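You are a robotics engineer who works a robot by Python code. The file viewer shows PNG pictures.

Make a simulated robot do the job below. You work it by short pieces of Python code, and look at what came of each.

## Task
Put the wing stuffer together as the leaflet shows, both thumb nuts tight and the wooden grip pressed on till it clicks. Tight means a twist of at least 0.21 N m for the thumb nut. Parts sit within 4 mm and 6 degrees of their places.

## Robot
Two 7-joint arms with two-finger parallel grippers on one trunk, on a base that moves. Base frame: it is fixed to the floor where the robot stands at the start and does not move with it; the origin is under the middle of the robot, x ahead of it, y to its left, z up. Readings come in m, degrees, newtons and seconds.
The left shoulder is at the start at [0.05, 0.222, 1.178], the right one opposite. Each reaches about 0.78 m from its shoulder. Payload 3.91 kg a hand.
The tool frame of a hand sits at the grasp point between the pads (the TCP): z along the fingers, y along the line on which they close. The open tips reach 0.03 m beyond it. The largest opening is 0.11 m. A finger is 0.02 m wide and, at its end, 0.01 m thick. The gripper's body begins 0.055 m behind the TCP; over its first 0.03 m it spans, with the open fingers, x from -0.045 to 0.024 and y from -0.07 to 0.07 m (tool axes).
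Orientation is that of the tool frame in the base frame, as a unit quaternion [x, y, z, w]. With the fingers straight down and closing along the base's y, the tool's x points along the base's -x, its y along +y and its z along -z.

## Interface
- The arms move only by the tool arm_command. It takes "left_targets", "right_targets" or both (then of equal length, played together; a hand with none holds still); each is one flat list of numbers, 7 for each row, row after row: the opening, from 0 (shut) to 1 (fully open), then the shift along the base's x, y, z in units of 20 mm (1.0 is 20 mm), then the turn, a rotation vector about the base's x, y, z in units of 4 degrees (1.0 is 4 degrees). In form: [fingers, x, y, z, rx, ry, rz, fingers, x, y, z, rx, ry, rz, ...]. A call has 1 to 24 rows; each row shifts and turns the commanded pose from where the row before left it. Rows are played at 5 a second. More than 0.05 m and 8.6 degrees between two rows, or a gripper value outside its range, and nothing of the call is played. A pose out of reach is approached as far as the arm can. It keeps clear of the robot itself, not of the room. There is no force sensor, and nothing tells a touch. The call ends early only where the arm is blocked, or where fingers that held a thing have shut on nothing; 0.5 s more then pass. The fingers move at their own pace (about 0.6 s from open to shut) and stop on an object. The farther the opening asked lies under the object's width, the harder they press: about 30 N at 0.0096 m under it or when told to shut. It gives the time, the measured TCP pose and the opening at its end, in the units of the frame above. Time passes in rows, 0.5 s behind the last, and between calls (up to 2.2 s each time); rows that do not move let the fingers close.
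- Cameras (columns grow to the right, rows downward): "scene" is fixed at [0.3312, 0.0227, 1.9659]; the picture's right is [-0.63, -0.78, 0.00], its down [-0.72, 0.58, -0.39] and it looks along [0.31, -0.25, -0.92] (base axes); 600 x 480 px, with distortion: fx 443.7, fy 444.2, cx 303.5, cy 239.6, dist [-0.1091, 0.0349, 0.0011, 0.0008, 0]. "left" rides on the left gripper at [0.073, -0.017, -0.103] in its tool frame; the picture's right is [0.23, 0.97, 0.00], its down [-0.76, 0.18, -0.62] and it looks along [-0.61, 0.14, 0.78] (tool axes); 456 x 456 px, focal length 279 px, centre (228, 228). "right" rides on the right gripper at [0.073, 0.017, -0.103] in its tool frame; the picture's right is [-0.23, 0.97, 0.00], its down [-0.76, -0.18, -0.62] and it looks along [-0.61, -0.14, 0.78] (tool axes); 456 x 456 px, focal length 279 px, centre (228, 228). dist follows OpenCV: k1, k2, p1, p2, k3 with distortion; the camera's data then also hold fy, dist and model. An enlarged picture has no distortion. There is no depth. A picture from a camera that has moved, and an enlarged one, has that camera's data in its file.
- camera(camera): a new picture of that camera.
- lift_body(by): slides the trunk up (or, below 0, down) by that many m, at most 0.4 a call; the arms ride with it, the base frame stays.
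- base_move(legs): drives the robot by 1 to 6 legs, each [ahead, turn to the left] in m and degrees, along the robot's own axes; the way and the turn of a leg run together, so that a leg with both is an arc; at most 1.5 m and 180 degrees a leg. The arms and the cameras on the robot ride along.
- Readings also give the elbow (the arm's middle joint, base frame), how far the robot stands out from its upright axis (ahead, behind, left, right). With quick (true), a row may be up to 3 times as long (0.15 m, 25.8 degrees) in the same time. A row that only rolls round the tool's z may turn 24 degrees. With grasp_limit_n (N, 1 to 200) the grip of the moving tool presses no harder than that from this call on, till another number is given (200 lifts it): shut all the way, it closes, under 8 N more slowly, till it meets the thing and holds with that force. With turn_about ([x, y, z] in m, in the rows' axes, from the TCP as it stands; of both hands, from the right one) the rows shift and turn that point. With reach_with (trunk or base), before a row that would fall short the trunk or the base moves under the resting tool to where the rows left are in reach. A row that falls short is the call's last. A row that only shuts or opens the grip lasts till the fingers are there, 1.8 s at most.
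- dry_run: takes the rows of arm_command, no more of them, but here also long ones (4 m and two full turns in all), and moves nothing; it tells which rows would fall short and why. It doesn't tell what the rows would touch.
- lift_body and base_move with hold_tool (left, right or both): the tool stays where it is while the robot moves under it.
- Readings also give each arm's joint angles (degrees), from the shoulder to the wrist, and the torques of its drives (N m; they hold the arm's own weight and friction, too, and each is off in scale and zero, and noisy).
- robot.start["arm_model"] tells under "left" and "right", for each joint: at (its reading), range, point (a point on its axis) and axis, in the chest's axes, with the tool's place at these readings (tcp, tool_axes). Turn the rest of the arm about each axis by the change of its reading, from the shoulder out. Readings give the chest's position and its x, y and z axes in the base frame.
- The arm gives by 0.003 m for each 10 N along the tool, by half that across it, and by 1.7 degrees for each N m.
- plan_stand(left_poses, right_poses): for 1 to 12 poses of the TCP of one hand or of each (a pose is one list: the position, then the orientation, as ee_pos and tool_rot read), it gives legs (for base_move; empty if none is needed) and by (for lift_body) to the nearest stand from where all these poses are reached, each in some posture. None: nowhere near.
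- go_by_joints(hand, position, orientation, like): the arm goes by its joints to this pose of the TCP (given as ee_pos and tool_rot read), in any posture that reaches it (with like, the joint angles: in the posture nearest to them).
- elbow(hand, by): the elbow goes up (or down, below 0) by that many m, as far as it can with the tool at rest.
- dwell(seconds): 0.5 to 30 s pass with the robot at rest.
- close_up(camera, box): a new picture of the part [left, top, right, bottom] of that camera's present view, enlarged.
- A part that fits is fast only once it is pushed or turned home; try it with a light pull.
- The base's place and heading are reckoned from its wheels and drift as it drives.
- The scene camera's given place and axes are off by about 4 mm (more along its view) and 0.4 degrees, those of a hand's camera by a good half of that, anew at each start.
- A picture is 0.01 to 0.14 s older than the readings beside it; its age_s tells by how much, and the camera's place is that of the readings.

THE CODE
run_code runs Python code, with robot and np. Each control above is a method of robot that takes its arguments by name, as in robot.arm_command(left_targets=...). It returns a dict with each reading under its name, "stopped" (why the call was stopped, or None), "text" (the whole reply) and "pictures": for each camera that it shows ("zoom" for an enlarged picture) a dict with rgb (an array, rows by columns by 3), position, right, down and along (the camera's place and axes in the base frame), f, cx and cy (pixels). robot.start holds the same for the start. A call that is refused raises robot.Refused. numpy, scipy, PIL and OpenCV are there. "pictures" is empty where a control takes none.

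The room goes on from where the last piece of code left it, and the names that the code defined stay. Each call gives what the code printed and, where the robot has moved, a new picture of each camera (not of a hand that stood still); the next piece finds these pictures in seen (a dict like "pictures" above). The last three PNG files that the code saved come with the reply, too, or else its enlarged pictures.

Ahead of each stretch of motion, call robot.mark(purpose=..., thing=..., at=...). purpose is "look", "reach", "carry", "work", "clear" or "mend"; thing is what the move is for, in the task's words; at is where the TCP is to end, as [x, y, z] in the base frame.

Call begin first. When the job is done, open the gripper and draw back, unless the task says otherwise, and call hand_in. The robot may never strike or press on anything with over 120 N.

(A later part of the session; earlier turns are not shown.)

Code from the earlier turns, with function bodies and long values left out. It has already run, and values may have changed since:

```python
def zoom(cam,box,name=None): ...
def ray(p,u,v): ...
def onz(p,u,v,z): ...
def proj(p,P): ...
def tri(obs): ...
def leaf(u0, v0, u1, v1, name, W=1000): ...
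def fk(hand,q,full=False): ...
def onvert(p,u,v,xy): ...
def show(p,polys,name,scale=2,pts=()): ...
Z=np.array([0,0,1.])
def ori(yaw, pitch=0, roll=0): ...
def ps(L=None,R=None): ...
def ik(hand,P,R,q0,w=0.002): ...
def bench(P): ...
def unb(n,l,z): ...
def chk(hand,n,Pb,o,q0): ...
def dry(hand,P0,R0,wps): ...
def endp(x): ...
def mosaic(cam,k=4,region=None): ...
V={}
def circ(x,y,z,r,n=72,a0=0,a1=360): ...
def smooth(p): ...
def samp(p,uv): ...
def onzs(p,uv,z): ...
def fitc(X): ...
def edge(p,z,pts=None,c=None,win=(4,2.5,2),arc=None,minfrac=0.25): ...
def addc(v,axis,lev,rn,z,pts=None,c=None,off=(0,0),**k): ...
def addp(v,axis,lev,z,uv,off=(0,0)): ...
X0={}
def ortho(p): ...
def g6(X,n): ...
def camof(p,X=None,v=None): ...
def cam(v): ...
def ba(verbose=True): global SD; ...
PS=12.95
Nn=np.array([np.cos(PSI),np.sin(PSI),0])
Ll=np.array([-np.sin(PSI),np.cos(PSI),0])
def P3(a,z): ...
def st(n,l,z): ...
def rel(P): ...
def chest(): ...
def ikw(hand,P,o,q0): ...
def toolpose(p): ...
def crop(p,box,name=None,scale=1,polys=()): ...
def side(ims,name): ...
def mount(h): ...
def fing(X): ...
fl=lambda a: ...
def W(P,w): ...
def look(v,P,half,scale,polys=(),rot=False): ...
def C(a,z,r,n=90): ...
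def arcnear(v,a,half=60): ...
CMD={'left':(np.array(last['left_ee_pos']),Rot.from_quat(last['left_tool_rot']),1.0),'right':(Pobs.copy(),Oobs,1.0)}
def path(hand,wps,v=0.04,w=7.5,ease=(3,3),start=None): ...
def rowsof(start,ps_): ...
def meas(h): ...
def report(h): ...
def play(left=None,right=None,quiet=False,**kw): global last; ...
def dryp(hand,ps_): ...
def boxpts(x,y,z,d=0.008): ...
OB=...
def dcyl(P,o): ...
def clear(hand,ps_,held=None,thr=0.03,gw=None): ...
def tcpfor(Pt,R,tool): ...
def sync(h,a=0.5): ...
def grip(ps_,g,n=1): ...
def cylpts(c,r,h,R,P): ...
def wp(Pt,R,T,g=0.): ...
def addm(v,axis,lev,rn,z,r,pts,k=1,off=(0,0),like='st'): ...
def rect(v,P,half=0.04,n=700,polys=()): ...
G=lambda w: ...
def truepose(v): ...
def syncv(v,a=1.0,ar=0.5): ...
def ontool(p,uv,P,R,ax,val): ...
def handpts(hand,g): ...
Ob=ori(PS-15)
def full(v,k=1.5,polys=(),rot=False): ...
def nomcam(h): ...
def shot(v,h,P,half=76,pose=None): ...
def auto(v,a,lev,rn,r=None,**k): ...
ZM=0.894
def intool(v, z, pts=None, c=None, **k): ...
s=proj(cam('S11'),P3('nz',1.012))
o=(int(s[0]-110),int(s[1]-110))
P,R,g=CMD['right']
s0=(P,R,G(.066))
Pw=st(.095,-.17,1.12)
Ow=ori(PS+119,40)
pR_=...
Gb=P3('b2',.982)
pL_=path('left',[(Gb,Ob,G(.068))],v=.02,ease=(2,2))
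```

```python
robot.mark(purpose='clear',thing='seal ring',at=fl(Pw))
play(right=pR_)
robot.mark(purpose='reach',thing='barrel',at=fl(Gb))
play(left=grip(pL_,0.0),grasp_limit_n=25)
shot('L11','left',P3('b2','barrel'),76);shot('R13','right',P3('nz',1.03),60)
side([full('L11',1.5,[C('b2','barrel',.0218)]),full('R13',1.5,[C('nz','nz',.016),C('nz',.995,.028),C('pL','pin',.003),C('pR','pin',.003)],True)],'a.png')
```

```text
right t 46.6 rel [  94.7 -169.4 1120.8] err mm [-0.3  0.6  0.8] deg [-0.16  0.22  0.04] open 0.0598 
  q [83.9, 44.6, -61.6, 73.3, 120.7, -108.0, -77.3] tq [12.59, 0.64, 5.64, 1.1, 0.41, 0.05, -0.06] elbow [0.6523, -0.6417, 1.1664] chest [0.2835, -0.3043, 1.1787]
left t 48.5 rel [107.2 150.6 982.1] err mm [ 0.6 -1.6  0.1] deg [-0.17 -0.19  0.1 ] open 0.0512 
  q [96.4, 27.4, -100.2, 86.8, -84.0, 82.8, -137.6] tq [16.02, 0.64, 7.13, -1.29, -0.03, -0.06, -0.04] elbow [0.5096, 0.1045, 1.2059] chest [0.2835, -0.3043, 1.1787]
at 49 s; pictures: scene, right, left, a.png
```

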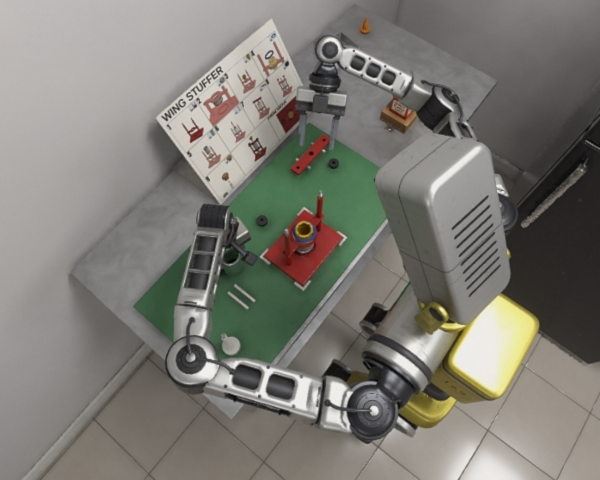

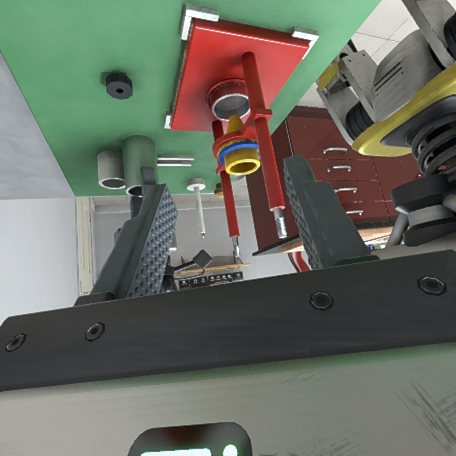

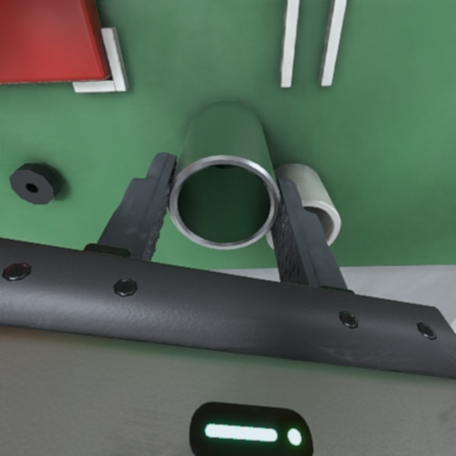

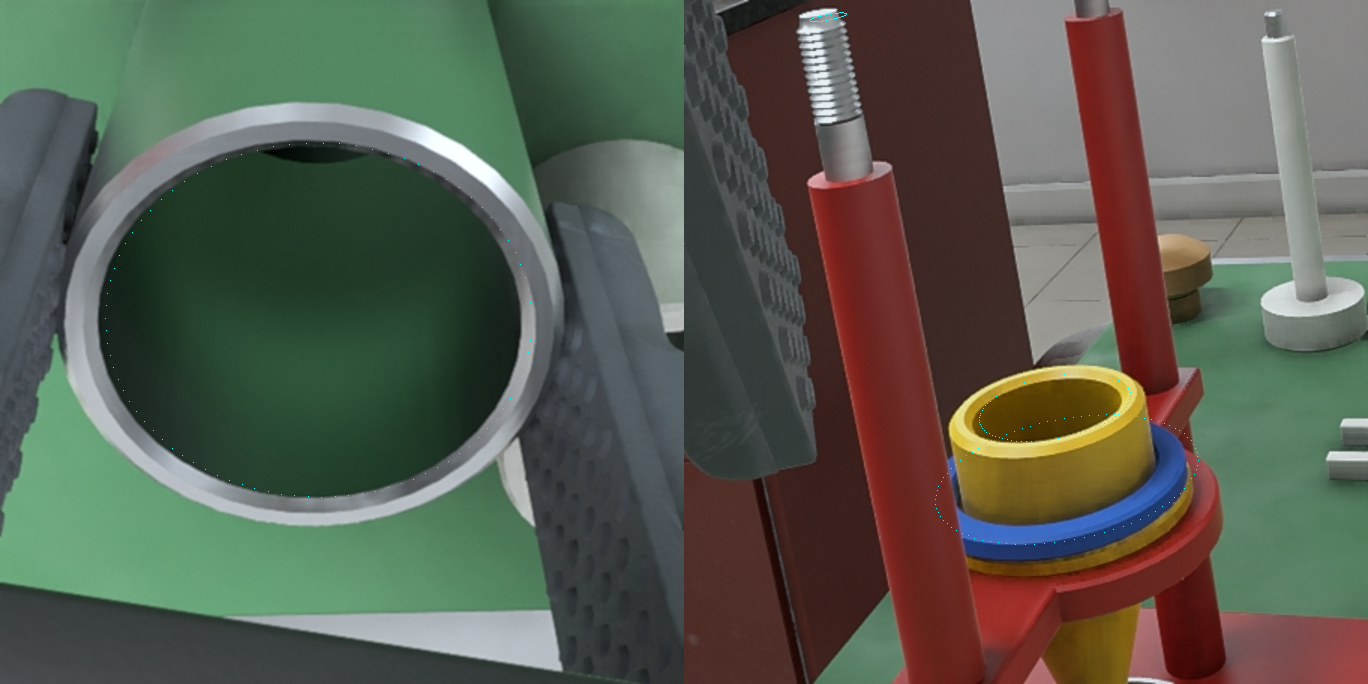

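```python
c,_=intool('L11',.005,c=[0,0,.0218],win=(8,3,2))
auto('R13','nz','nz','nozi',win=(6,3,2));addp('R13','pR','pin',1.108,(456-(818-684)/1.5,456-13/1.5));addp('R13','plu','tip',1.026,(456-(1272.5-684)/1.5,456-12/1.5))
P,R,_=CMD['left'];held=cylpts(P3('b2',ZM),.026,.084,R,P)
barT=np.array([c[0],c[1],.088]);Ob2=ori(PS+20)
w=[(P+.05*Z,R,0),(st(.095,.115,1.095),ori(PS),0),(st(.05,.02,1.12),ori(PS+16),0),wp(P3('nz',1.016),Ob2,barT)]
OB.pop('barrel')
p=path('left',w,v=.03,ease=(3,5));fin=wp(P3('nz',.995),Ob2,barT);clear('left',p+[fin],held,gw=.47);d=dryp('left',p);print(d,[(rel(a[0])*1000).round() for a in p[-5:]])
```

```text
in tool [ 0.77 -0.09 21.49] 94
R13 nz nz nozi [ 0.6595 -0.2536  0.015 ] 54
14 rows; q end [111.   8. -95.  93. -70.  87. -78.] min [  97.    7. -100.   81.  -83.   84. -138.] max [112.  28. -93.  93. -68.  94. -78.] elbow [0.543 0.012 1.282]
{'finger-noz': (19, 0), 'held-noz': (12, 0), 'held-mat': (10, 0), 'finger-postL': (9, 13), 'finger-pinL': (12, 11), 'held-postL': (27, 10), 'held-nz': (5, 13), 'finger-postR': (8, 13), 'finger-pinR': (12, 13), 'held-postR': (25, 12), 'held-nzf': (4, 13), 'held-pinR': (29, 12), 'body-pinL': (29, 13), 'body-pinR': (29, 13), 'held-bridge': (9, 13)}
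every row is in reach [array([  51.,   21., 1120.]), array([  32.,    8., 1117.]), array([  16.,    2., 1112.]), array([   6.,   -0., 1107.]), array([   1.,   -1., 1104.])]
at 49 s; pictures: scene
```

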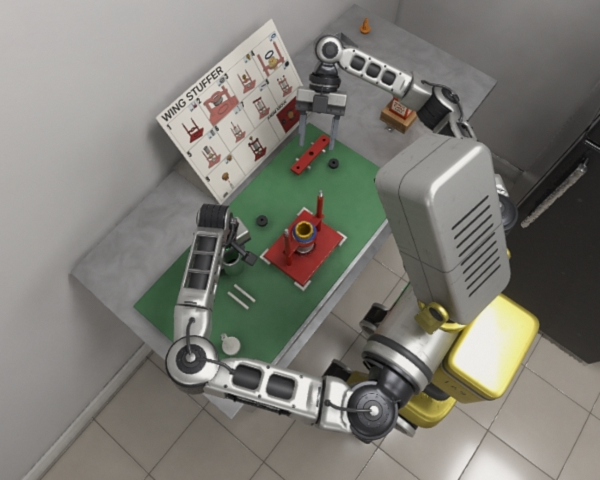

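```python
def arcfar(v,a,h=85): return tuple(np.array(arcnear(v,a,h))+180)
auto('R13','nz','nz','nozi',win=(6,3,2),arc=arcfar('R13','nz',100))
robot.mark(purpose='carry',thing='barrel',at=fl(fin[0]))
play(left=p)
shot('L12','left',P3('nz',1.06),95);shot('R14','right',P3('nz',1.045),60);shot('S14','scene',P3('nz',1.03),40)
pl_=[C('nz',1.016,.026),C('nz',1.099,.0218),C('nz',.995,.028),C('nz',1.009,.0205)]
side([full('L12',1.6,pl_),full('R14',1.6,pl_,True),look('S14',P3('nz',1.03),100,2,pl_)],'a.png')
```

```text
R13 nz nz nozi [ 0.6602 -0.2542  0.0157] 116
left t 51.5 rel [   0.    -0.3 1104.2] err mm [-0.6  0.5  0.2] deg [-0.21 -0.24 -0.18] open 0.0512 
  q [113.1, 7.8, -93.8, 91.8, -67.4, 88.7, -78.5] tq [14.57, 3.96, 7.53, -2.29, 0.08, -0.04, -0.1] elbow [0.5372, 0.0112, 1.2924] chest [0.2838, -0.3041, 1.1761]
at 52 s; pictures: scene, left, a.png
```

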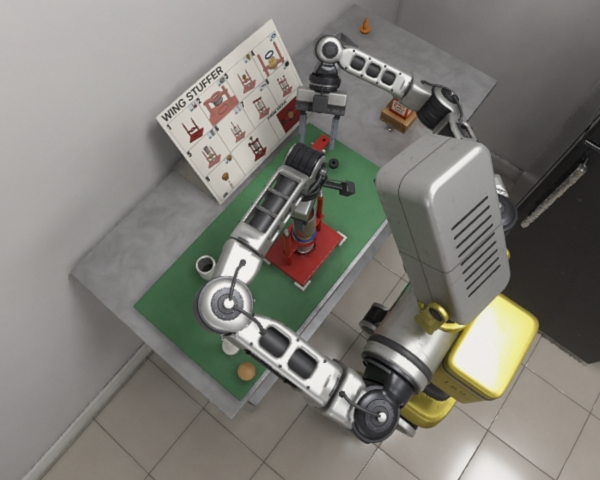

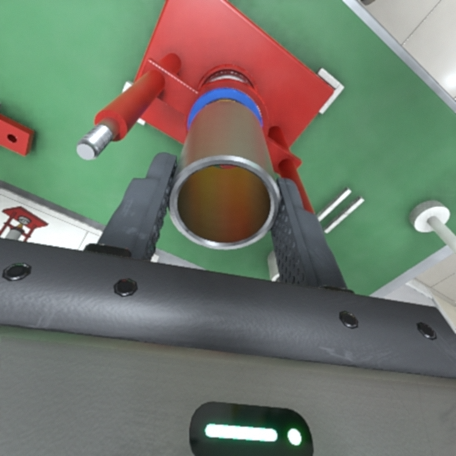

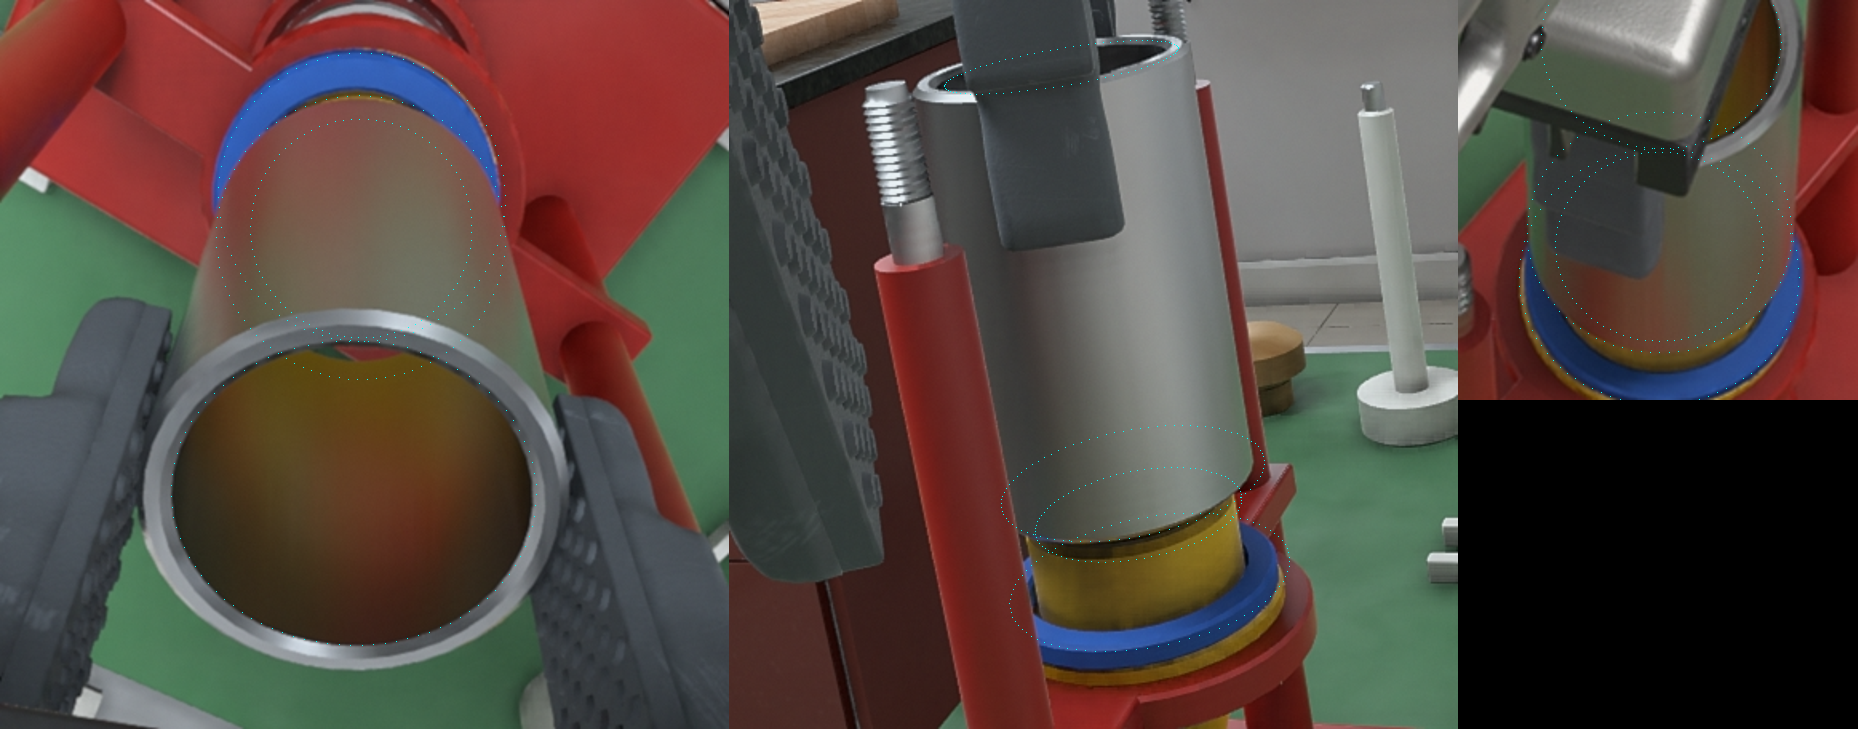

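```python
P,R,g=CMD['left'];d=.0004*Nn+.0004*Ll
play(left=[(P+d-z*Z,R,0) for z in (.003,.007,.012,.017,.0198,.0208)])
shot('R15','right',P3('nz',1.035),60)
pl_=[C('nz',.995,.026),C('nz',1.079,.025),C('nz',.995,.028)]
full('R15',1.8,pl_,True).save('a.png')
```

```text
left t 52.9 rel [   2.2    0.  1085.9] err mm [1.1 0.4 2.7] deg [-0.21 -0.24  0.4 ] open 0.0512 
  q [111.4, 7.9, -95.2, 92.9, -69.2, 86.8, -77.5] tq [13.15, 1.54, 5.77, -2.05, -0.15, -0.13, -0.02] elbow [0.5411, 0.0138, 1.2835] chest [0.2836, -0.3041, 1.1762]
at 53 s; pictures: scene, left, a.png
```

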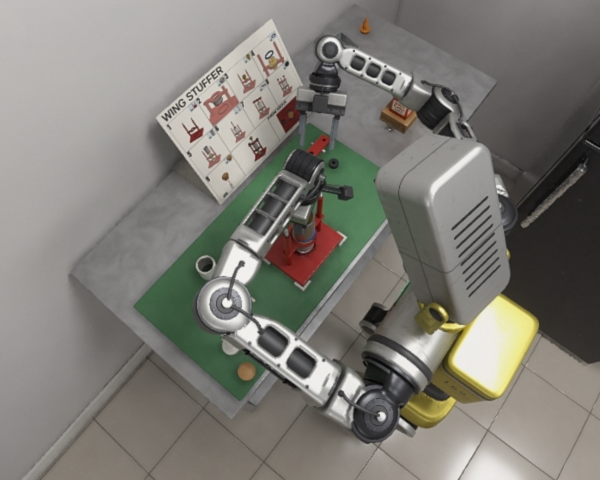

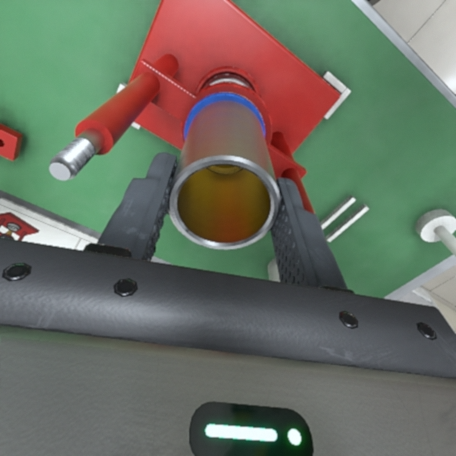

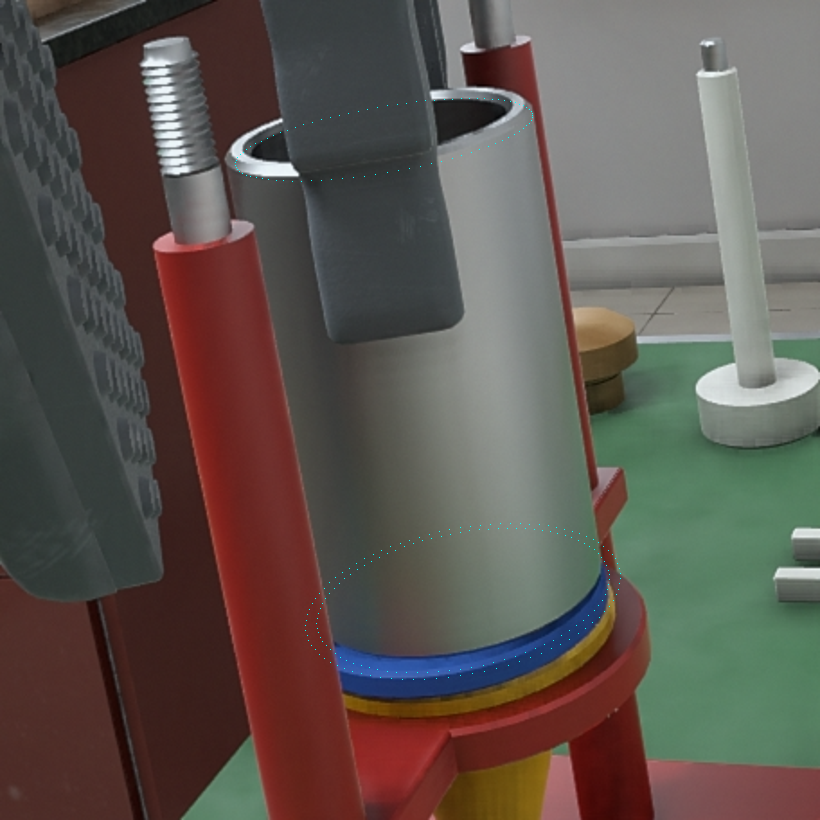

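```python
OB['barrel']=('nz',.026,.99,1.081)
P,R,g=CMD['left'];s0=(P,R,G(.060))
Gp=P3('plu',1.014)
p=[s0]+path('left',[(P+.045*Z,R,s0[2]),(st(0,.025,1.158),R,s0[2]),(st(-.008,.13,1.158),R,G(.045)),(st(-.022,.28,1.11),R,G(.032)),(Gp+.055*Z,R,G(.032))],v=.035,ease=(3,3),start=s0)
clear('left',p);d=dryp('left',p);print(d);assert 'every' in d
robot.mark(purpose='clear',thing='barrel',at=fl(P))
play(left=p[:1],quiet=True)
robot.mark(purpose='reach',thing='plunger',at=fl(Gp))
play(left=p[1:])
shot('L13','left',P3('plu',.98),70);shot('R16','right',P3('nz',1.07),60);shot('S16','scene',P3('nz',1.06),40)
pl_=[C('nz',1.080,.0218),C('pL','pin',.003),C('pR','pin',.003),C('pL',1.083,.008),C('pR',1.083,.008)]
side([full('L13',1.3,[C('plu','disc',.021),C('plu','tip',.003)]),full('R16',1.3,pl_,True),full('S16',1.2,pl_)],'a.png')
```

```text
15 rows; q end [ 110.   66.  -96.  121.  -77.   96. -107.] min [ 110.    7.  -96.   89.  -77.   87. -107.] max [118.  66. -90. 121. -63. 100. -78.] elbow [0.338 0.212 1.222]
{'finger-postL': (5, 0), 'finger-postR': (5, 1), 'finger-pinL': (9, 0), 'finger-pinR': (9, 1), 'finger-barrel': (4, 0), 'body-pinL': (29, 0), 'body-pinR': (29, 0), 'finger-plu': (16, 14)}
every row is in reach
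left t 56.7 rel [ -23.8  305.  1069.3] err mm [ 0.2 -0.9  0.3] deg [-0.22 -0.13  0.18] open 0.0317 
  q [109.2, 66.5, -95.4, 120.8, -77.2, 96.4, -106.6] tq [10.63, -2.07, 6.5, -1.3, 0.03, -0.05, -0.01] elbow [0.3358, 0.2151, 1.2209] chest [0.2846, -0.3038, 1.1779]
at 57 s; pictures: scene, left, a.png
```

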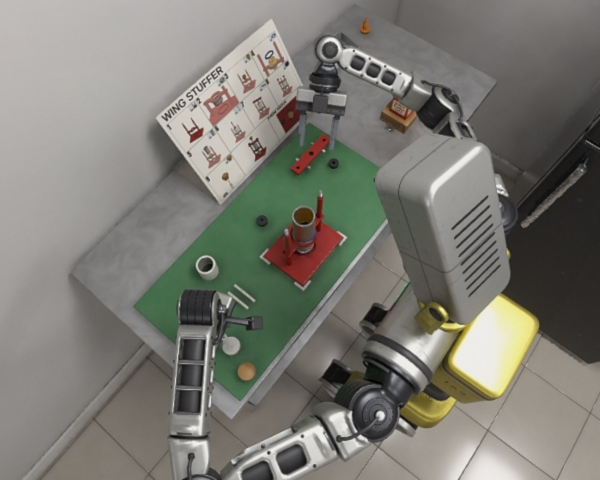

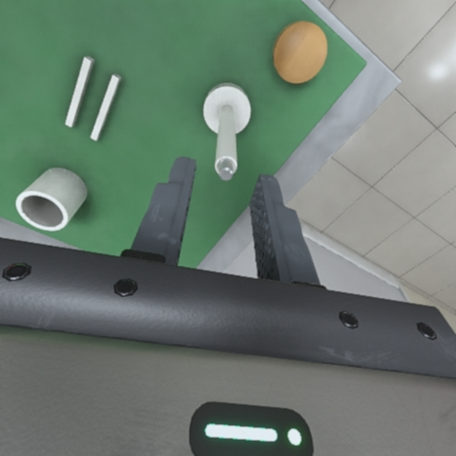

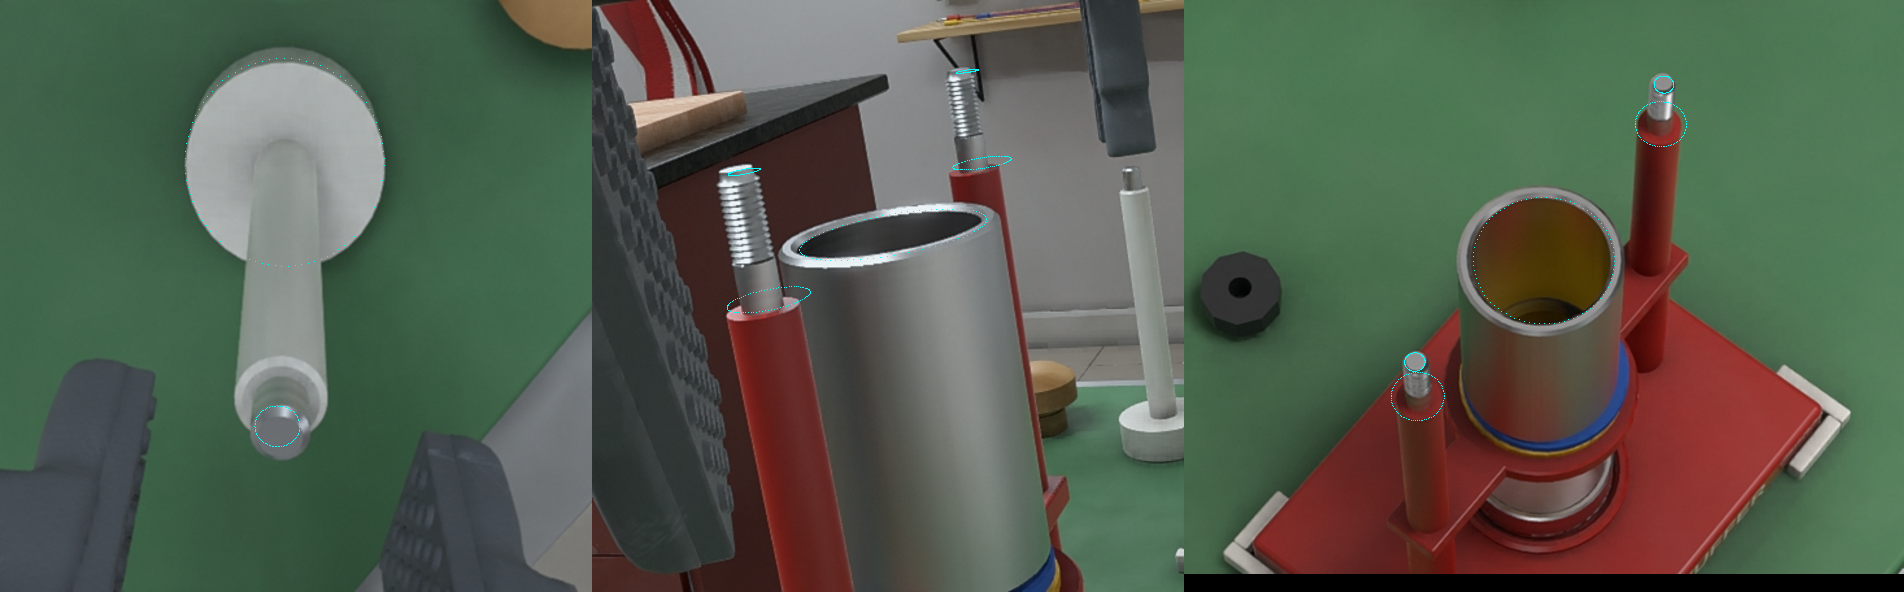

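```python
def unrot(x,y,k,x0=0): return (456-(x-x0)/k,456-y/k)
addp('L13','plu','tip',1.027,(280.5/1.3,435.5/1.3));auto('L13','plu','disc','disc',win=(5,3,2))
addp('R16','pR','pin',1.108,unrot(736.5,168.5,1.3,592));addp('R16','pL','pin',1.108,unrot(959.5,69,1.3,592));addp('R16','plu','tip',1.027,unrot(1130.5,168,1.3,592))
X0.update({'bt.x':X0['nz.x'],'bt.y':X0['nz.y'],'z.bt':1.080})
auto('S16','bt','bt','bari',win=(4,3,2))
addm('R16','bt','bt','bari',1.08,.0218,[unrot(x,y,1.3,592) for x,y in [(797,251),(820,232),(870,217),(930,209),(970,211),(984,218)]])
auto('S16','pL','pin','pintop',win=(2.5,2));auto('S16','pR','pin','pintop',win=(2.5,2))
shot('L13g','left',np.array([.497,.048,.92]),45,'L13')
ba(['plu','tip','disc','bt','pL','pR','pin','nz']);print(rel(P3('bt','bt')),rel(P3('pL','pin')),rel(P3('pR','pin')));syncv('L13',0.8)
Gp=P3('plu',1.014);R=ori(PS+20)
play(left=grip(path('left',[(Gp,R,G(.03))],v=.022,ease=(2,2)),0.0))
shot('L14','left',P3('plu',.975),85)
side([full('L14',1.3,[C('plu','disc',.021),C('plu','tip',.003)]),full('L13g',1)],'a.png')
```

```text
L13 plu disc disc [0.5689 0.0429 0.0211] 105
S16 bt bt bari [ 0.6607 -0.2503  0.022 ] 90
S16 pL pin pintop [ 0.6472 -0.1926  0.003 ] 114
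S16 pR pin pintop [ 0.6746 -0.3093  0.003 ] 109
cost 88.2 [('L1', 'st', 'bridge', 2.9), ('R2', 'pL', 'pin', 2.5), ('R2', 'st', 'bridge', 2.0), ('R1', 'st', 'seat', 1.8), ('S4', 'cup4', 'cup4', 2.1), ('L7', 'st', 'bridge', 2.5), ('R7', 'st', 'bridge', 2.1), ('R7', 'noz7', 'noz7', 2.9), ('R8', 'nz', 'nz', 2.3), ('R8', 'st', 'bridge', 2.1), ('L8', 'st', 'bridge', 2.1), ('S9s', 'nz', 'nz', 2.1), ('S11', 'rg', 'rg', 1.8)]
camleft [ 1.6 -0.   2.5] [ 0.12  0.1  -0.08] [0.2 0.3 0.6]
camright [ 0.5 -2.2  3.5] [ 0.28  0.   -0.15] [0.3 0.3 0.6]
camscene [1.8 2.3 3.4] [0.17 0.16 0.1 ] [1.8 1.9 1.8]
odo [-5.4  0.5 -0.2] [-0.01 -0.    0.5 ] [2.1 1.8 0.7]
pL.x 646.9(0.3); pL.y -192.3(0.4); z.pin 1108.8(0.5); r.pintop 3.0(0.1); plu.x 568.3(0.5); plu.y 42.3(0.5); z.disc 909.5(0.8); r.disc 21.0(0.1); z.tip 1027.2(0.6); pR.x 673.9(0.4); pR.y -309.0(0.4); nz.x 660.6(0.3); nz.y -251.8(0.4); z.nz 1010.3(0.5); bt.x 660.6(0.4); bt.y -250.4(0.4); z.bt 1079.7(0.6)
[0.0004 0.0001 1.0797] [0.     0.0599 1.1088] [ 0.0002 -0.0599  1.1088]
true-cmd [-0.5 -0.7 -0.8] [-0.22 -0.14  0.13] true-picpose [-0.7 -0.8 -0.5]
left t 58.8 rel [ -21.5  306.5 1015.2] err mm [2.5 0.5 1.2] deg [-0.11 -0.01  0.18] open 0.0121 
  q [102.3, 67.3, -98.5, 122.6, -84.5, 89.7, -106.2] tq [9.83, -1.21, 6.23, -1.08, -0.05, -0.1, -0.07] elbow [0.3362, 0.2129, 1.2049] chest [0.2846, -0.3038, 1.1779]
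at 59 s; pictures: scene, left, a.png
```

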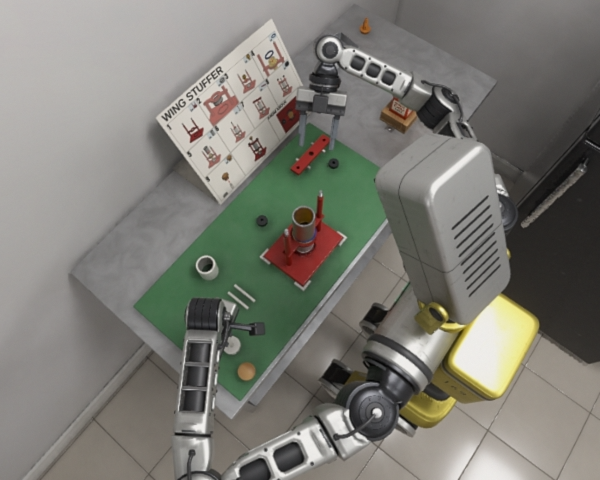

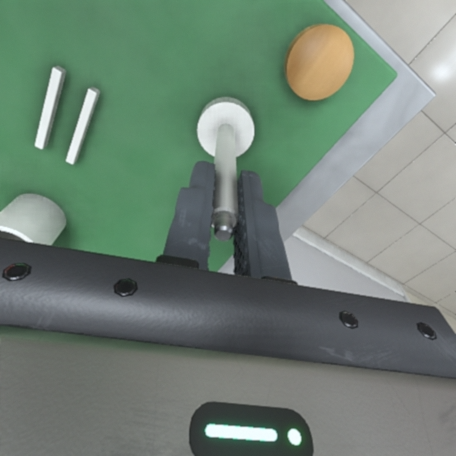

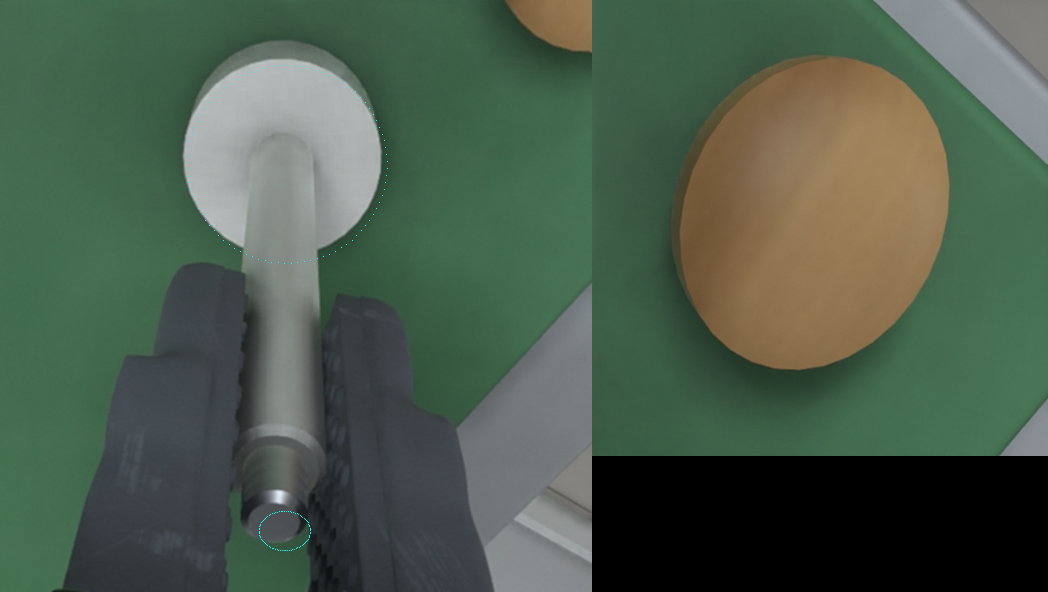

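```python
shot('L14g','left',np.array([.497,.048,.92]),50,'L14')
c,_=intool('L14',.1045,c=[0,0,.021],win=(8,3,2))
P,R,_=CMD['left'];held=np.r_[cylpts(P3('plu',ZM),.021,.015,R,P),cylpts(P3('plu',ZM),.006,.1,R,P)]
pluT=np.array([c[0],c[1],.120]);OB.pop('plu');OB.pop('plud')
w=[(P+.04*Z,R,0),(st(.015,.19,1.16),R,0),(st(.046,.065,1.212),R,0),(st(.022,.008,1.214),R,0),wp(P3('bt',1.086),R,pluT)]
p=path('left',w,v=.032,ease=(3,6));clear('left',p,held,gw=.11);d=dryp('left',p);print(d);assert 'every' in d
robot.mark(purpose='carry',thing='plunger',at=fl(P3('bt',1.131)))
play(left=p)
shot('L15','left',P3('bt',1.1),55);shot('R17','right',P3('bt',1.09),45);shot('S17','scene',P3('bt',1.09),40)
pl_=[C('bt','bt',.0218),C('bt',1.081,.025),C('bt',1.101,.021),C('bt',1.086,.021)]
side([full('L15',1.3,pl_[1:3]),full('R17',1.3,pl_,True),look('S17',P3('bt',1.09),100,3,pl_[1:3])],'a.png')
```

```text
in tool [ 0.48  0.16 20.95] 105
18 rows; q end [121.   5. -86.  80. -61. 101. -83.] min [ 103.    5.  -98.   75.  -83.   91. -106.] max [121.  68. -86. 123. -61. 104. -83.] elbow [ 0.524 -0.005  1.331]
{'held-mat': (10, 0), 'held-postL': (18, 12), 'held-pinL': (20, 12), 'held-barrel': (5, 17)}
every row is in reach
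left t 62.7 rel [   2.4    1.2 1208.1] err mm [1.5 1.1 2.1] deg [-0.11 -0.01  0.04] open 0.0121 
  q [121.1, 5.3, -86.4, 79.3, -60.2, 101.3, -83.2] tq [13.7, 4.57, 6.15, -2.55, 0.09, -0.09, -0.1] elbow [0.5235, -0.0066, 1.3315] chest [0.2838, -0.3036, 1.1771]
at 63 s; pictures: scene, left, a.png
```

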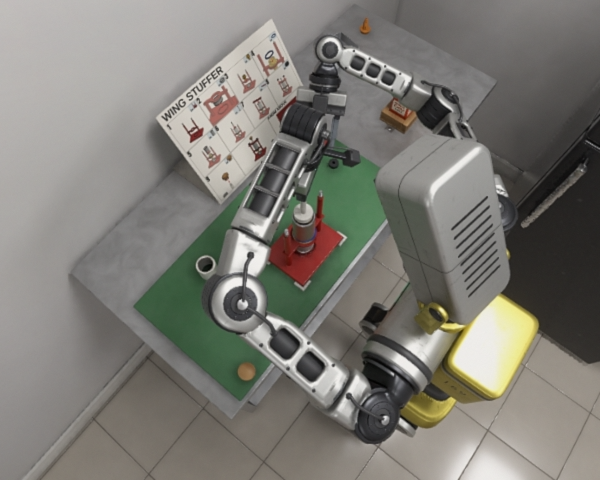

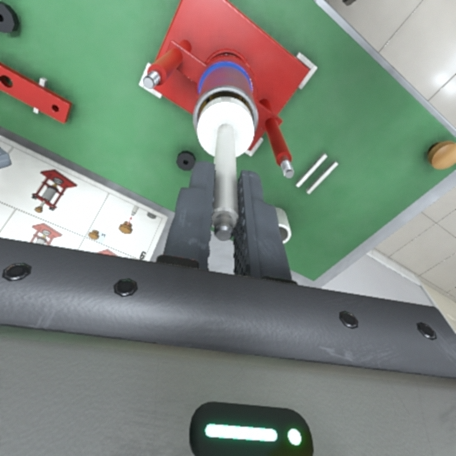

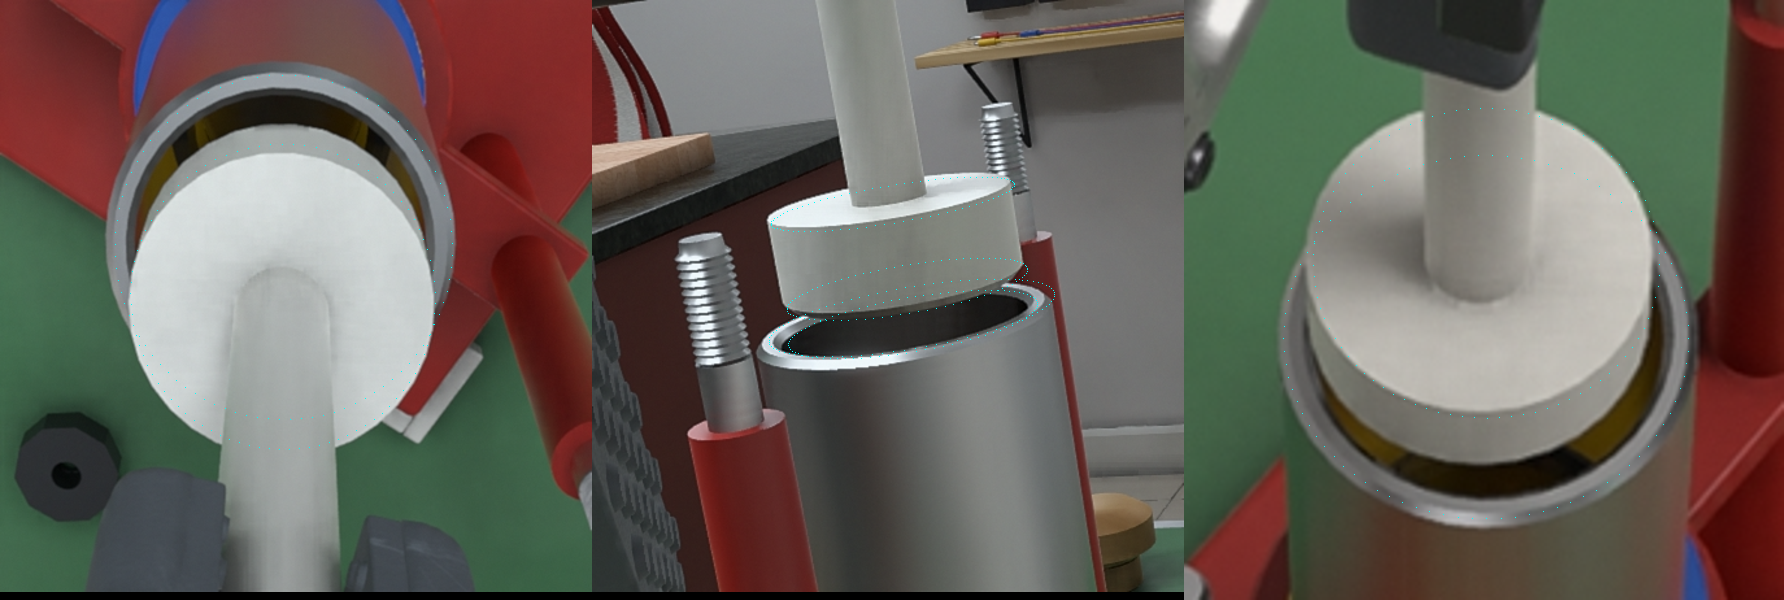

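```python
shot('L15g','left',np.array([.497,.048,.91]),38,'L15')
P,R,g=CMD['left'];d=-.0002*Nn-.0004*Ll
zs=(.003,.007,.013,.022,.034,.046,.057,.066,.0715,.074)
play(left=[(P+d*z/.074-z*Z,R,0) for z in zs])
shot('R18','right',P3('bt',1.11),45);full('R18',1.3,[C('bt',1.1442,.003),C('bt',1.081,.025)],True).save('a.png')
```

```text
left t 65.0 rel [   2.1    0.5 1133.8] err mm [1.4 0.7 1.8] deg [-0.01  0.11  0.04] open 0.0121 
  q [115.1, 7.2, -91.4, 88.5, -65.1, 92.5, -79.7] tq [14.27, 4.12, 6.58, -2.05, -0.01, -0.13, 0.01] elbow [0.5311, 0.0082, 1.3075] chest [0.2843, -0.3029, 1.178]
at 65 s; pictures: scene, left, a.png
```

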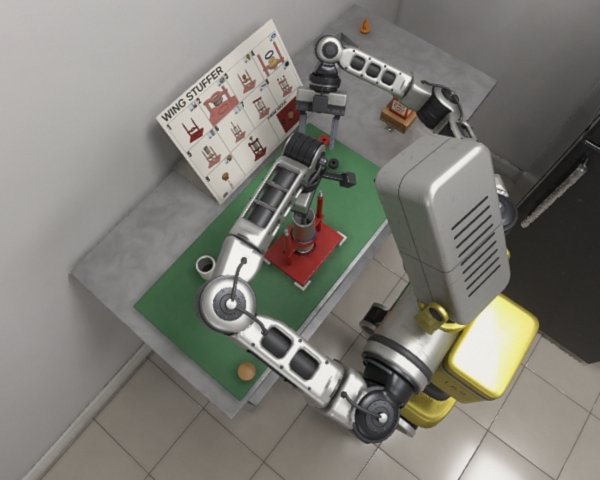

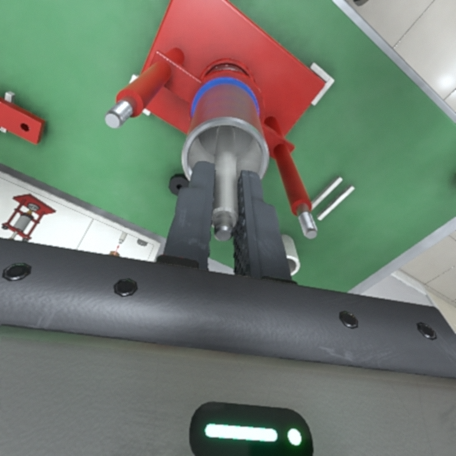

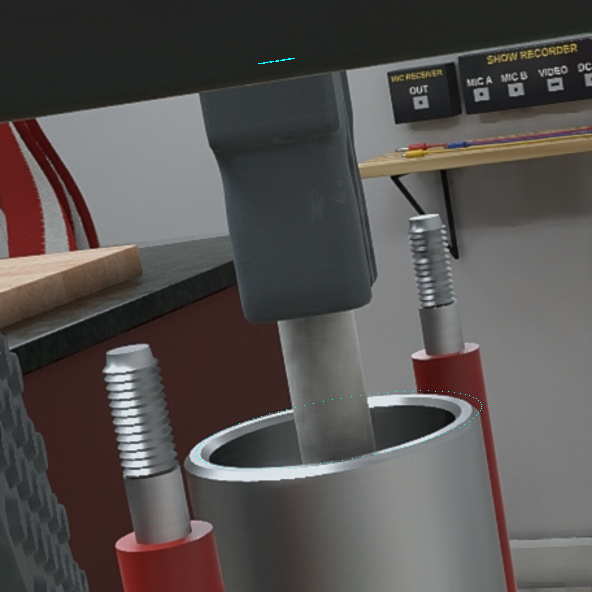

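```python
OB['rod']=('bt',.0065,1.0,1.145)
P,R,g=CMD['left'];P=P-.0012*Z;s0=(P,R,G(.032));u=R.apply([-1,0,0])
pL_=path('left',[(P+.03*u+.006*Z,R,s0[2]),(st(.095,.06,1.14),ori(PS+55),G(.04)),(st(.14,.17,1.10),ori(PS+105),G(.046))],v=.03,w=8,ease=(3,3),start=s0)
clear('left',pL_);print(dryp('left',[s0]+pL_))
db=P3('bL',0)-P3('bR',0);print(np.linalg.norm(db));db/=np.linalg.norm(db);yb=np.degrees(np.arctan2(db[1],db[0]));print(yb-PS)
Gbar=P3('bC',.9343)+.004*db
pR_=path('right',[(st(.14,-.215,1.05),ori(yb+8,12),G(.055)),(Gbar+.028*Z,ori(yb),G(.05))],v=.03,ease=(3,3));clear('right',pR_);print(dryp('right',pR_))
play(left=[(P,R,0)],quiet=True)
robot.mark(purpose='clear',thing='plunger',at=fl(pL_[-1][0]))
play(left=[s0],quiet=True)
shot('L16','left',P3('bt',1.12),120)
robot.mark(purpose='reach',thing='top bar',at=fl(Gbar))
play(left=pL_,right=[CMD['right']]*(len(pL_)-len(pR_))+pR_)
V['R19']=mosaic('right',4,[114,0,342,342]);shot('S19','scene',P3('bt',1.11),40)
pl_=[C('bt',1.1442,.003),C('pL','pin',.003),C('pR','pin',.003)]
side([crop(cam('R19'),[700,100,1130,1130],None,.7,[C('bL','bar',.0049),C('bR','bar',.0049),C('bC','bar',.0075)]),crop(cam('S19'),[150,50,450,400],None,2,pl_),full('L16',1,pl_)],'a.png')
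```

```text
14 rows; q end [ 114.   23. -107.   73.  -67.   89.  -30.] min [ 114.    7. -107.   71.  -67.   89.  -85.] max [115.  23. -92.  87. -66.  94. -30.] elbow [0.505 0.085 1.285]
{'finger-postL': (29, 0), 'finger-pinL': (24, 0), 'finger-pinR': (28, 0), 'finger-barrel': (22, 0), 'finger-rod': (8, 0)}
every row is in reach
0.12000939882084098
90.14503844131298
10 rows; q end [ 80.  44. -79.  77.  82. -92. -56.] min [  80.   44.  -79.   74.   82. -107.  -77.] max [ 86.  47. -62.  79. 119. -92. -56.] elbow [ 0.654 -0.635  1.143]
{}
every row is in reach
left t 69.3 rel [ 142.4  170.3 1101. ] err mm [2.4 0.3 1. ] deg [-0.41  0.07  0.2 ] open 0.0463 
  q [113.5, 23.0, -106.9, 72.3, -67.1, 89.8, -30.2] tq [16.59, 0.34, 6.68, -2.11, -0.05, -0.07, -0.08] elbow [0.505, 0.0861, 1.2848] chest [0.2843, -0.3028, 1.1779]
right t 69.3 rel [ 158.3 -228.8  960.4] err mm [-0.   0.7 -1.9] deg [-0.34 -0.12 -0.34] open 0.0515 
  q [80.6, 43.5, -80.0, 77.1, 82.3, -92.0, -55.6] tq [12.11, 1.78, 6.41, 0.93, 0.0, 0.01, -0.08] elbow [0.6557, -0.6384, 1.1445] chest [0.2843, -0.3028, 1.1779]
at 69 s; pictures: scene, right, left, a.png
```

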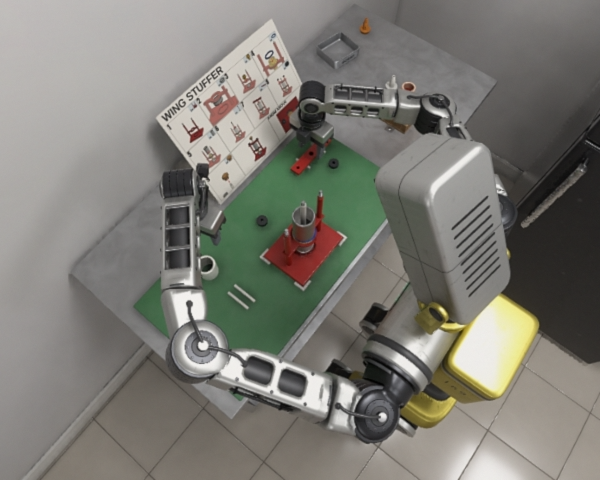

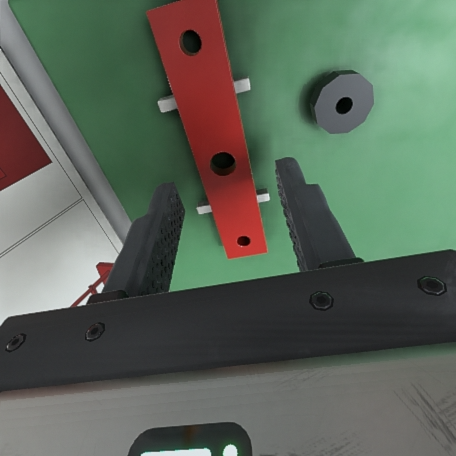

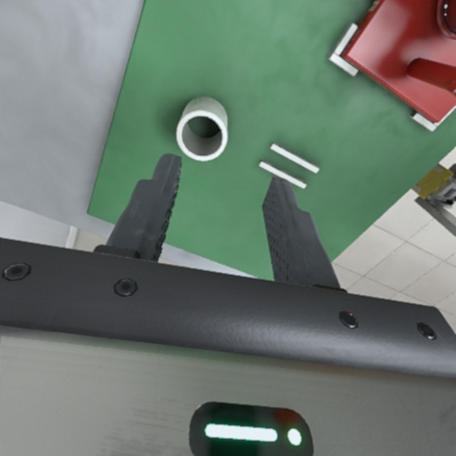

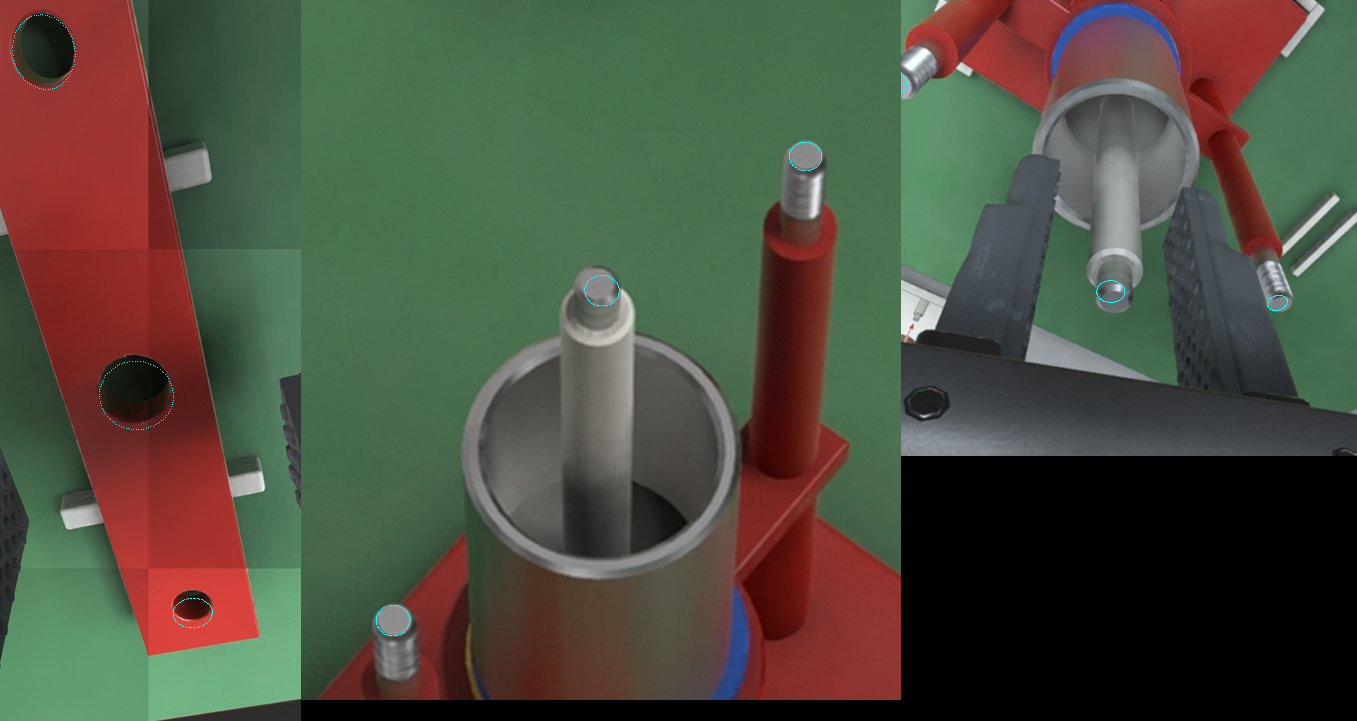

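```python
addp('S19','rod','rod',1.1442,((597-301)/2+150,285.5/2+50));addp('L16','rod','rod',1.1442,(1114-901,301))
addp('L16','pL','pin',1.1088,(1279.5-901,303.5))
auto('S19','pL','pin','pintop',win=(2.5,2));auto('S19','pR','pin','pintop',win=(2.5,2))
auto('R19','bR','bar','bh',win=(6,3,2))
addc('R19','bC','bar','bhc',.9118,[(99/.7,390/.7),(135/.7,355/.7),(172/.7,388/.7),(136/.7,424/.7)],off=(700,100))
addc('R19','bL','bar','bh',.9118,[(171/.7,605/.7),(191/.7,590/.7),(211/.7,605/.7),(192/.7,621/.7)],off=(700,100))
addc('R19','n2','nut','nh',.909,[(336*4,107*4),(345*4,97.5*4),(342*4,114*4)],win=(5,3,2)) if False else None
shot('R19n','right',P3('n2','nut'),45,'R19')
addc('R19n','n2','nut','nh',X0['z.nut'],c=[*P3('n2',0)[:2],.0043],win=(12,6,3,2))
ba(['bL','bC','bR','z.bar','rod','n2','nut','bhc','nh']);print(rel(P3('rod','rod')));syncv('R19',0.8)
db=P3('bL',0)-P3('bR',0);print(np.linalg.norm(db));db/=np.linalg.norm(db);yb=np.degrees(np.arctan2(db[1],db[0]));print(yb-PS)
full('R19n',1.3,[C('n2','nut',.0043),C('n2','nut',.015)]).save('a.png')
```

```text
S19 pL pin pintop [ 0.6468 -0.1925  0.003 ] 110
S19 pR pin pintop [ 0.6741 -0.3092  0.003 ] 110
R19 bR bar bh [ 0.8809 -0.5014  0.0049] 102
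R19 bC bar bhc [ 0.8678 -0.4418  0.0076] 77
R19 bL bar bh [ 0.854  -0.3827  0.005 ] 118
R19n n2 nut nh [ 0.806  -0.4747  0.0042] 120
cost 94.8 [('L1', 'st', 'bridge', 3.0), ('R2', 'pL', 'pin', 2.6), ('R2', 'st', 'bridge', 2.0), ('R1', 'st', 'seat', 1.9), ('S4', 'cup4', 'cup4', 2.1), ('L7', 'st', 'bridge', 2.5), ('R7', 'st', 'bridge', 2.1), ('R7', 'noz7', 'noz7', 2.9), ('R8', 'nz', 'nz', 2.3), ('R8', 'st', 'bridge', 2.0), ('L8', 'st', 'bridge', 2.1), ('S9s', 'nz', 'nz', 2.1), ('S11', 'rg', 'rg', 1.8)]
camleft [1.6 0.  2.3] [ 0.12  0.1  -0.08] [0.2 0.3 0.6]
camright [ 0.6 -2.1  3.2] [ 0.28 -0.01 -0.14] [0.2 0.3 0.6]
camscene [1.9 2.5 3.3] [0.19 0.15 0.1 ] [1.7 1.8 1.8]
odo [-5.6  0.7 -0.2] [-0.01 -0.01  0.5 ] [2.1 1.7 0.7]
z.barrel 977.0(0.6); z.nut 909.3(0.6); n2.x 805.1(0.5); n2.y -474.0(0.5); bL.x 853.6(0.5); bL.y -384.4(0.5); z.bar 911.1(0.7); bC.x 867.3(0.5); bC.y -442.7(0.5); bR.x 881.2(0.5); bR.y -501.1(0.6); rod.x 661.1(0.5); rod.y -249.7(0.4); z.rod 1146.1(0.9); r.bhc 7.5(0.1); r.nh 4.3(0.0)
[0.001  0.0008 1.1461]
true-cmd [-1.   0.4 -1.8] [-0.33  0.01 -0.15] true-picpose [ 0.  -0.1  2. ]
0.11991062755677923
90.3174561004358
at 69 s; pictures: a.png
```

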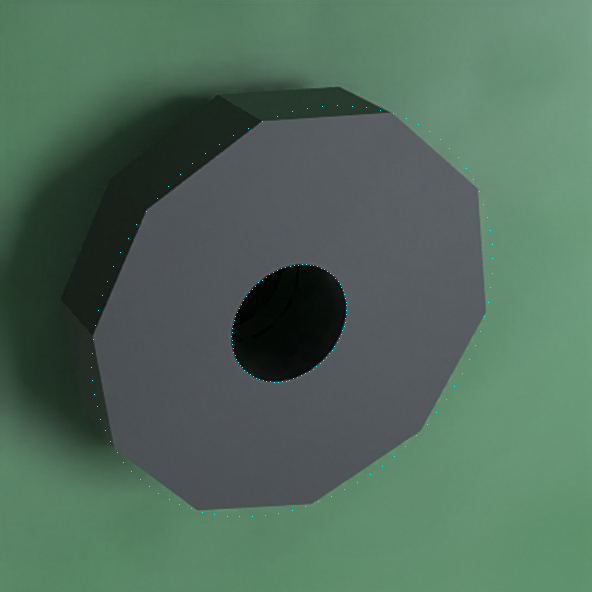

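```python
def nutyaw(v,a,pts):
    X=onzs(cam(v),np.array(pts,float),X0['z.nut'])-P3(a,'nut');an=np.arctan2(X[:,1],X[:,0])
    print(np.linalg.norm(X,axis=1).round(4),(np.degrees(an)%36).round(1));return np.degrees(np.angle(np.exp(10j*an).mean()))/10%36
N2V=nutyaw('R19n','n2',np.array([(262,121),(392,112),(478,189),(486,312),(422,430),(313,504),(198,510),(115,449),(93,337),(146,211)])/1.3)
N1V=nutyaw('L9n','n1',np.array([(571,102),(651,99),(733,148),(783,228),(786,305),(741,353),(666,356),(588,313),(534,239),(525,158)])-[456,0]);print(N1V,N2V)
Gbar=P3('bC',.9335)+.004*db
play(right=grip(path('right',[(Gbar,ori(yb),G(.048))],v=.018,ease=(2,2)),0.0),grasp_limit_n=30)
V['R20']=mosaic('right',4,[114,0,342,342])
for x,r in ((.064,.0049),(.004,.0075),(-.056,.0049)): intool('R20',.0224,c=[x,0,r],win=(12,6,3,2))
```

```text
[0.0151 0.0151 0.015  0.015  0.015  0.015  0.0149 0.015  0.015  0.0151] [3.4 3.5 3.3 3.4 3.7 3.5 3.1 3.2 3.4 3.6]
[0.0149 0.0151 0.0152 0.0151 0.0151 0.015  0.015  0.0151 0.0151 0.015 ] [29.8 29.9 30.6 31.1 31.7 31.3 30.5 30.5 31.3 31.4]
30.819529156716058 3.3968627539942466
right t 70.9 rel [ 159.1 -230.8  933.7] err mm [ 0.3 -1.2  0.2] deg [ 0.02  0.16 -0.35] open 0.0296 
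  q [77.8, 42.8, -80.3, 75.2, 81.2, -89.1, -56.9] tq [12.68, 1.11, 6.17, 1.26, -0.09, -0.13, -0.05] elbow [0.6533, -0.631, 1.1324] chest [0.2843, -0.3029, 1.1779]
in tool [64.06 -0.11  4.87] 92
in tool [ 4.04 -0.01  7.46] 67
in tool [-56.04   0.14   4.92] 115
at 71 s; pictures: scene, right, 222_zoom.png, 223_zoom.png, 224_zoom.png
```

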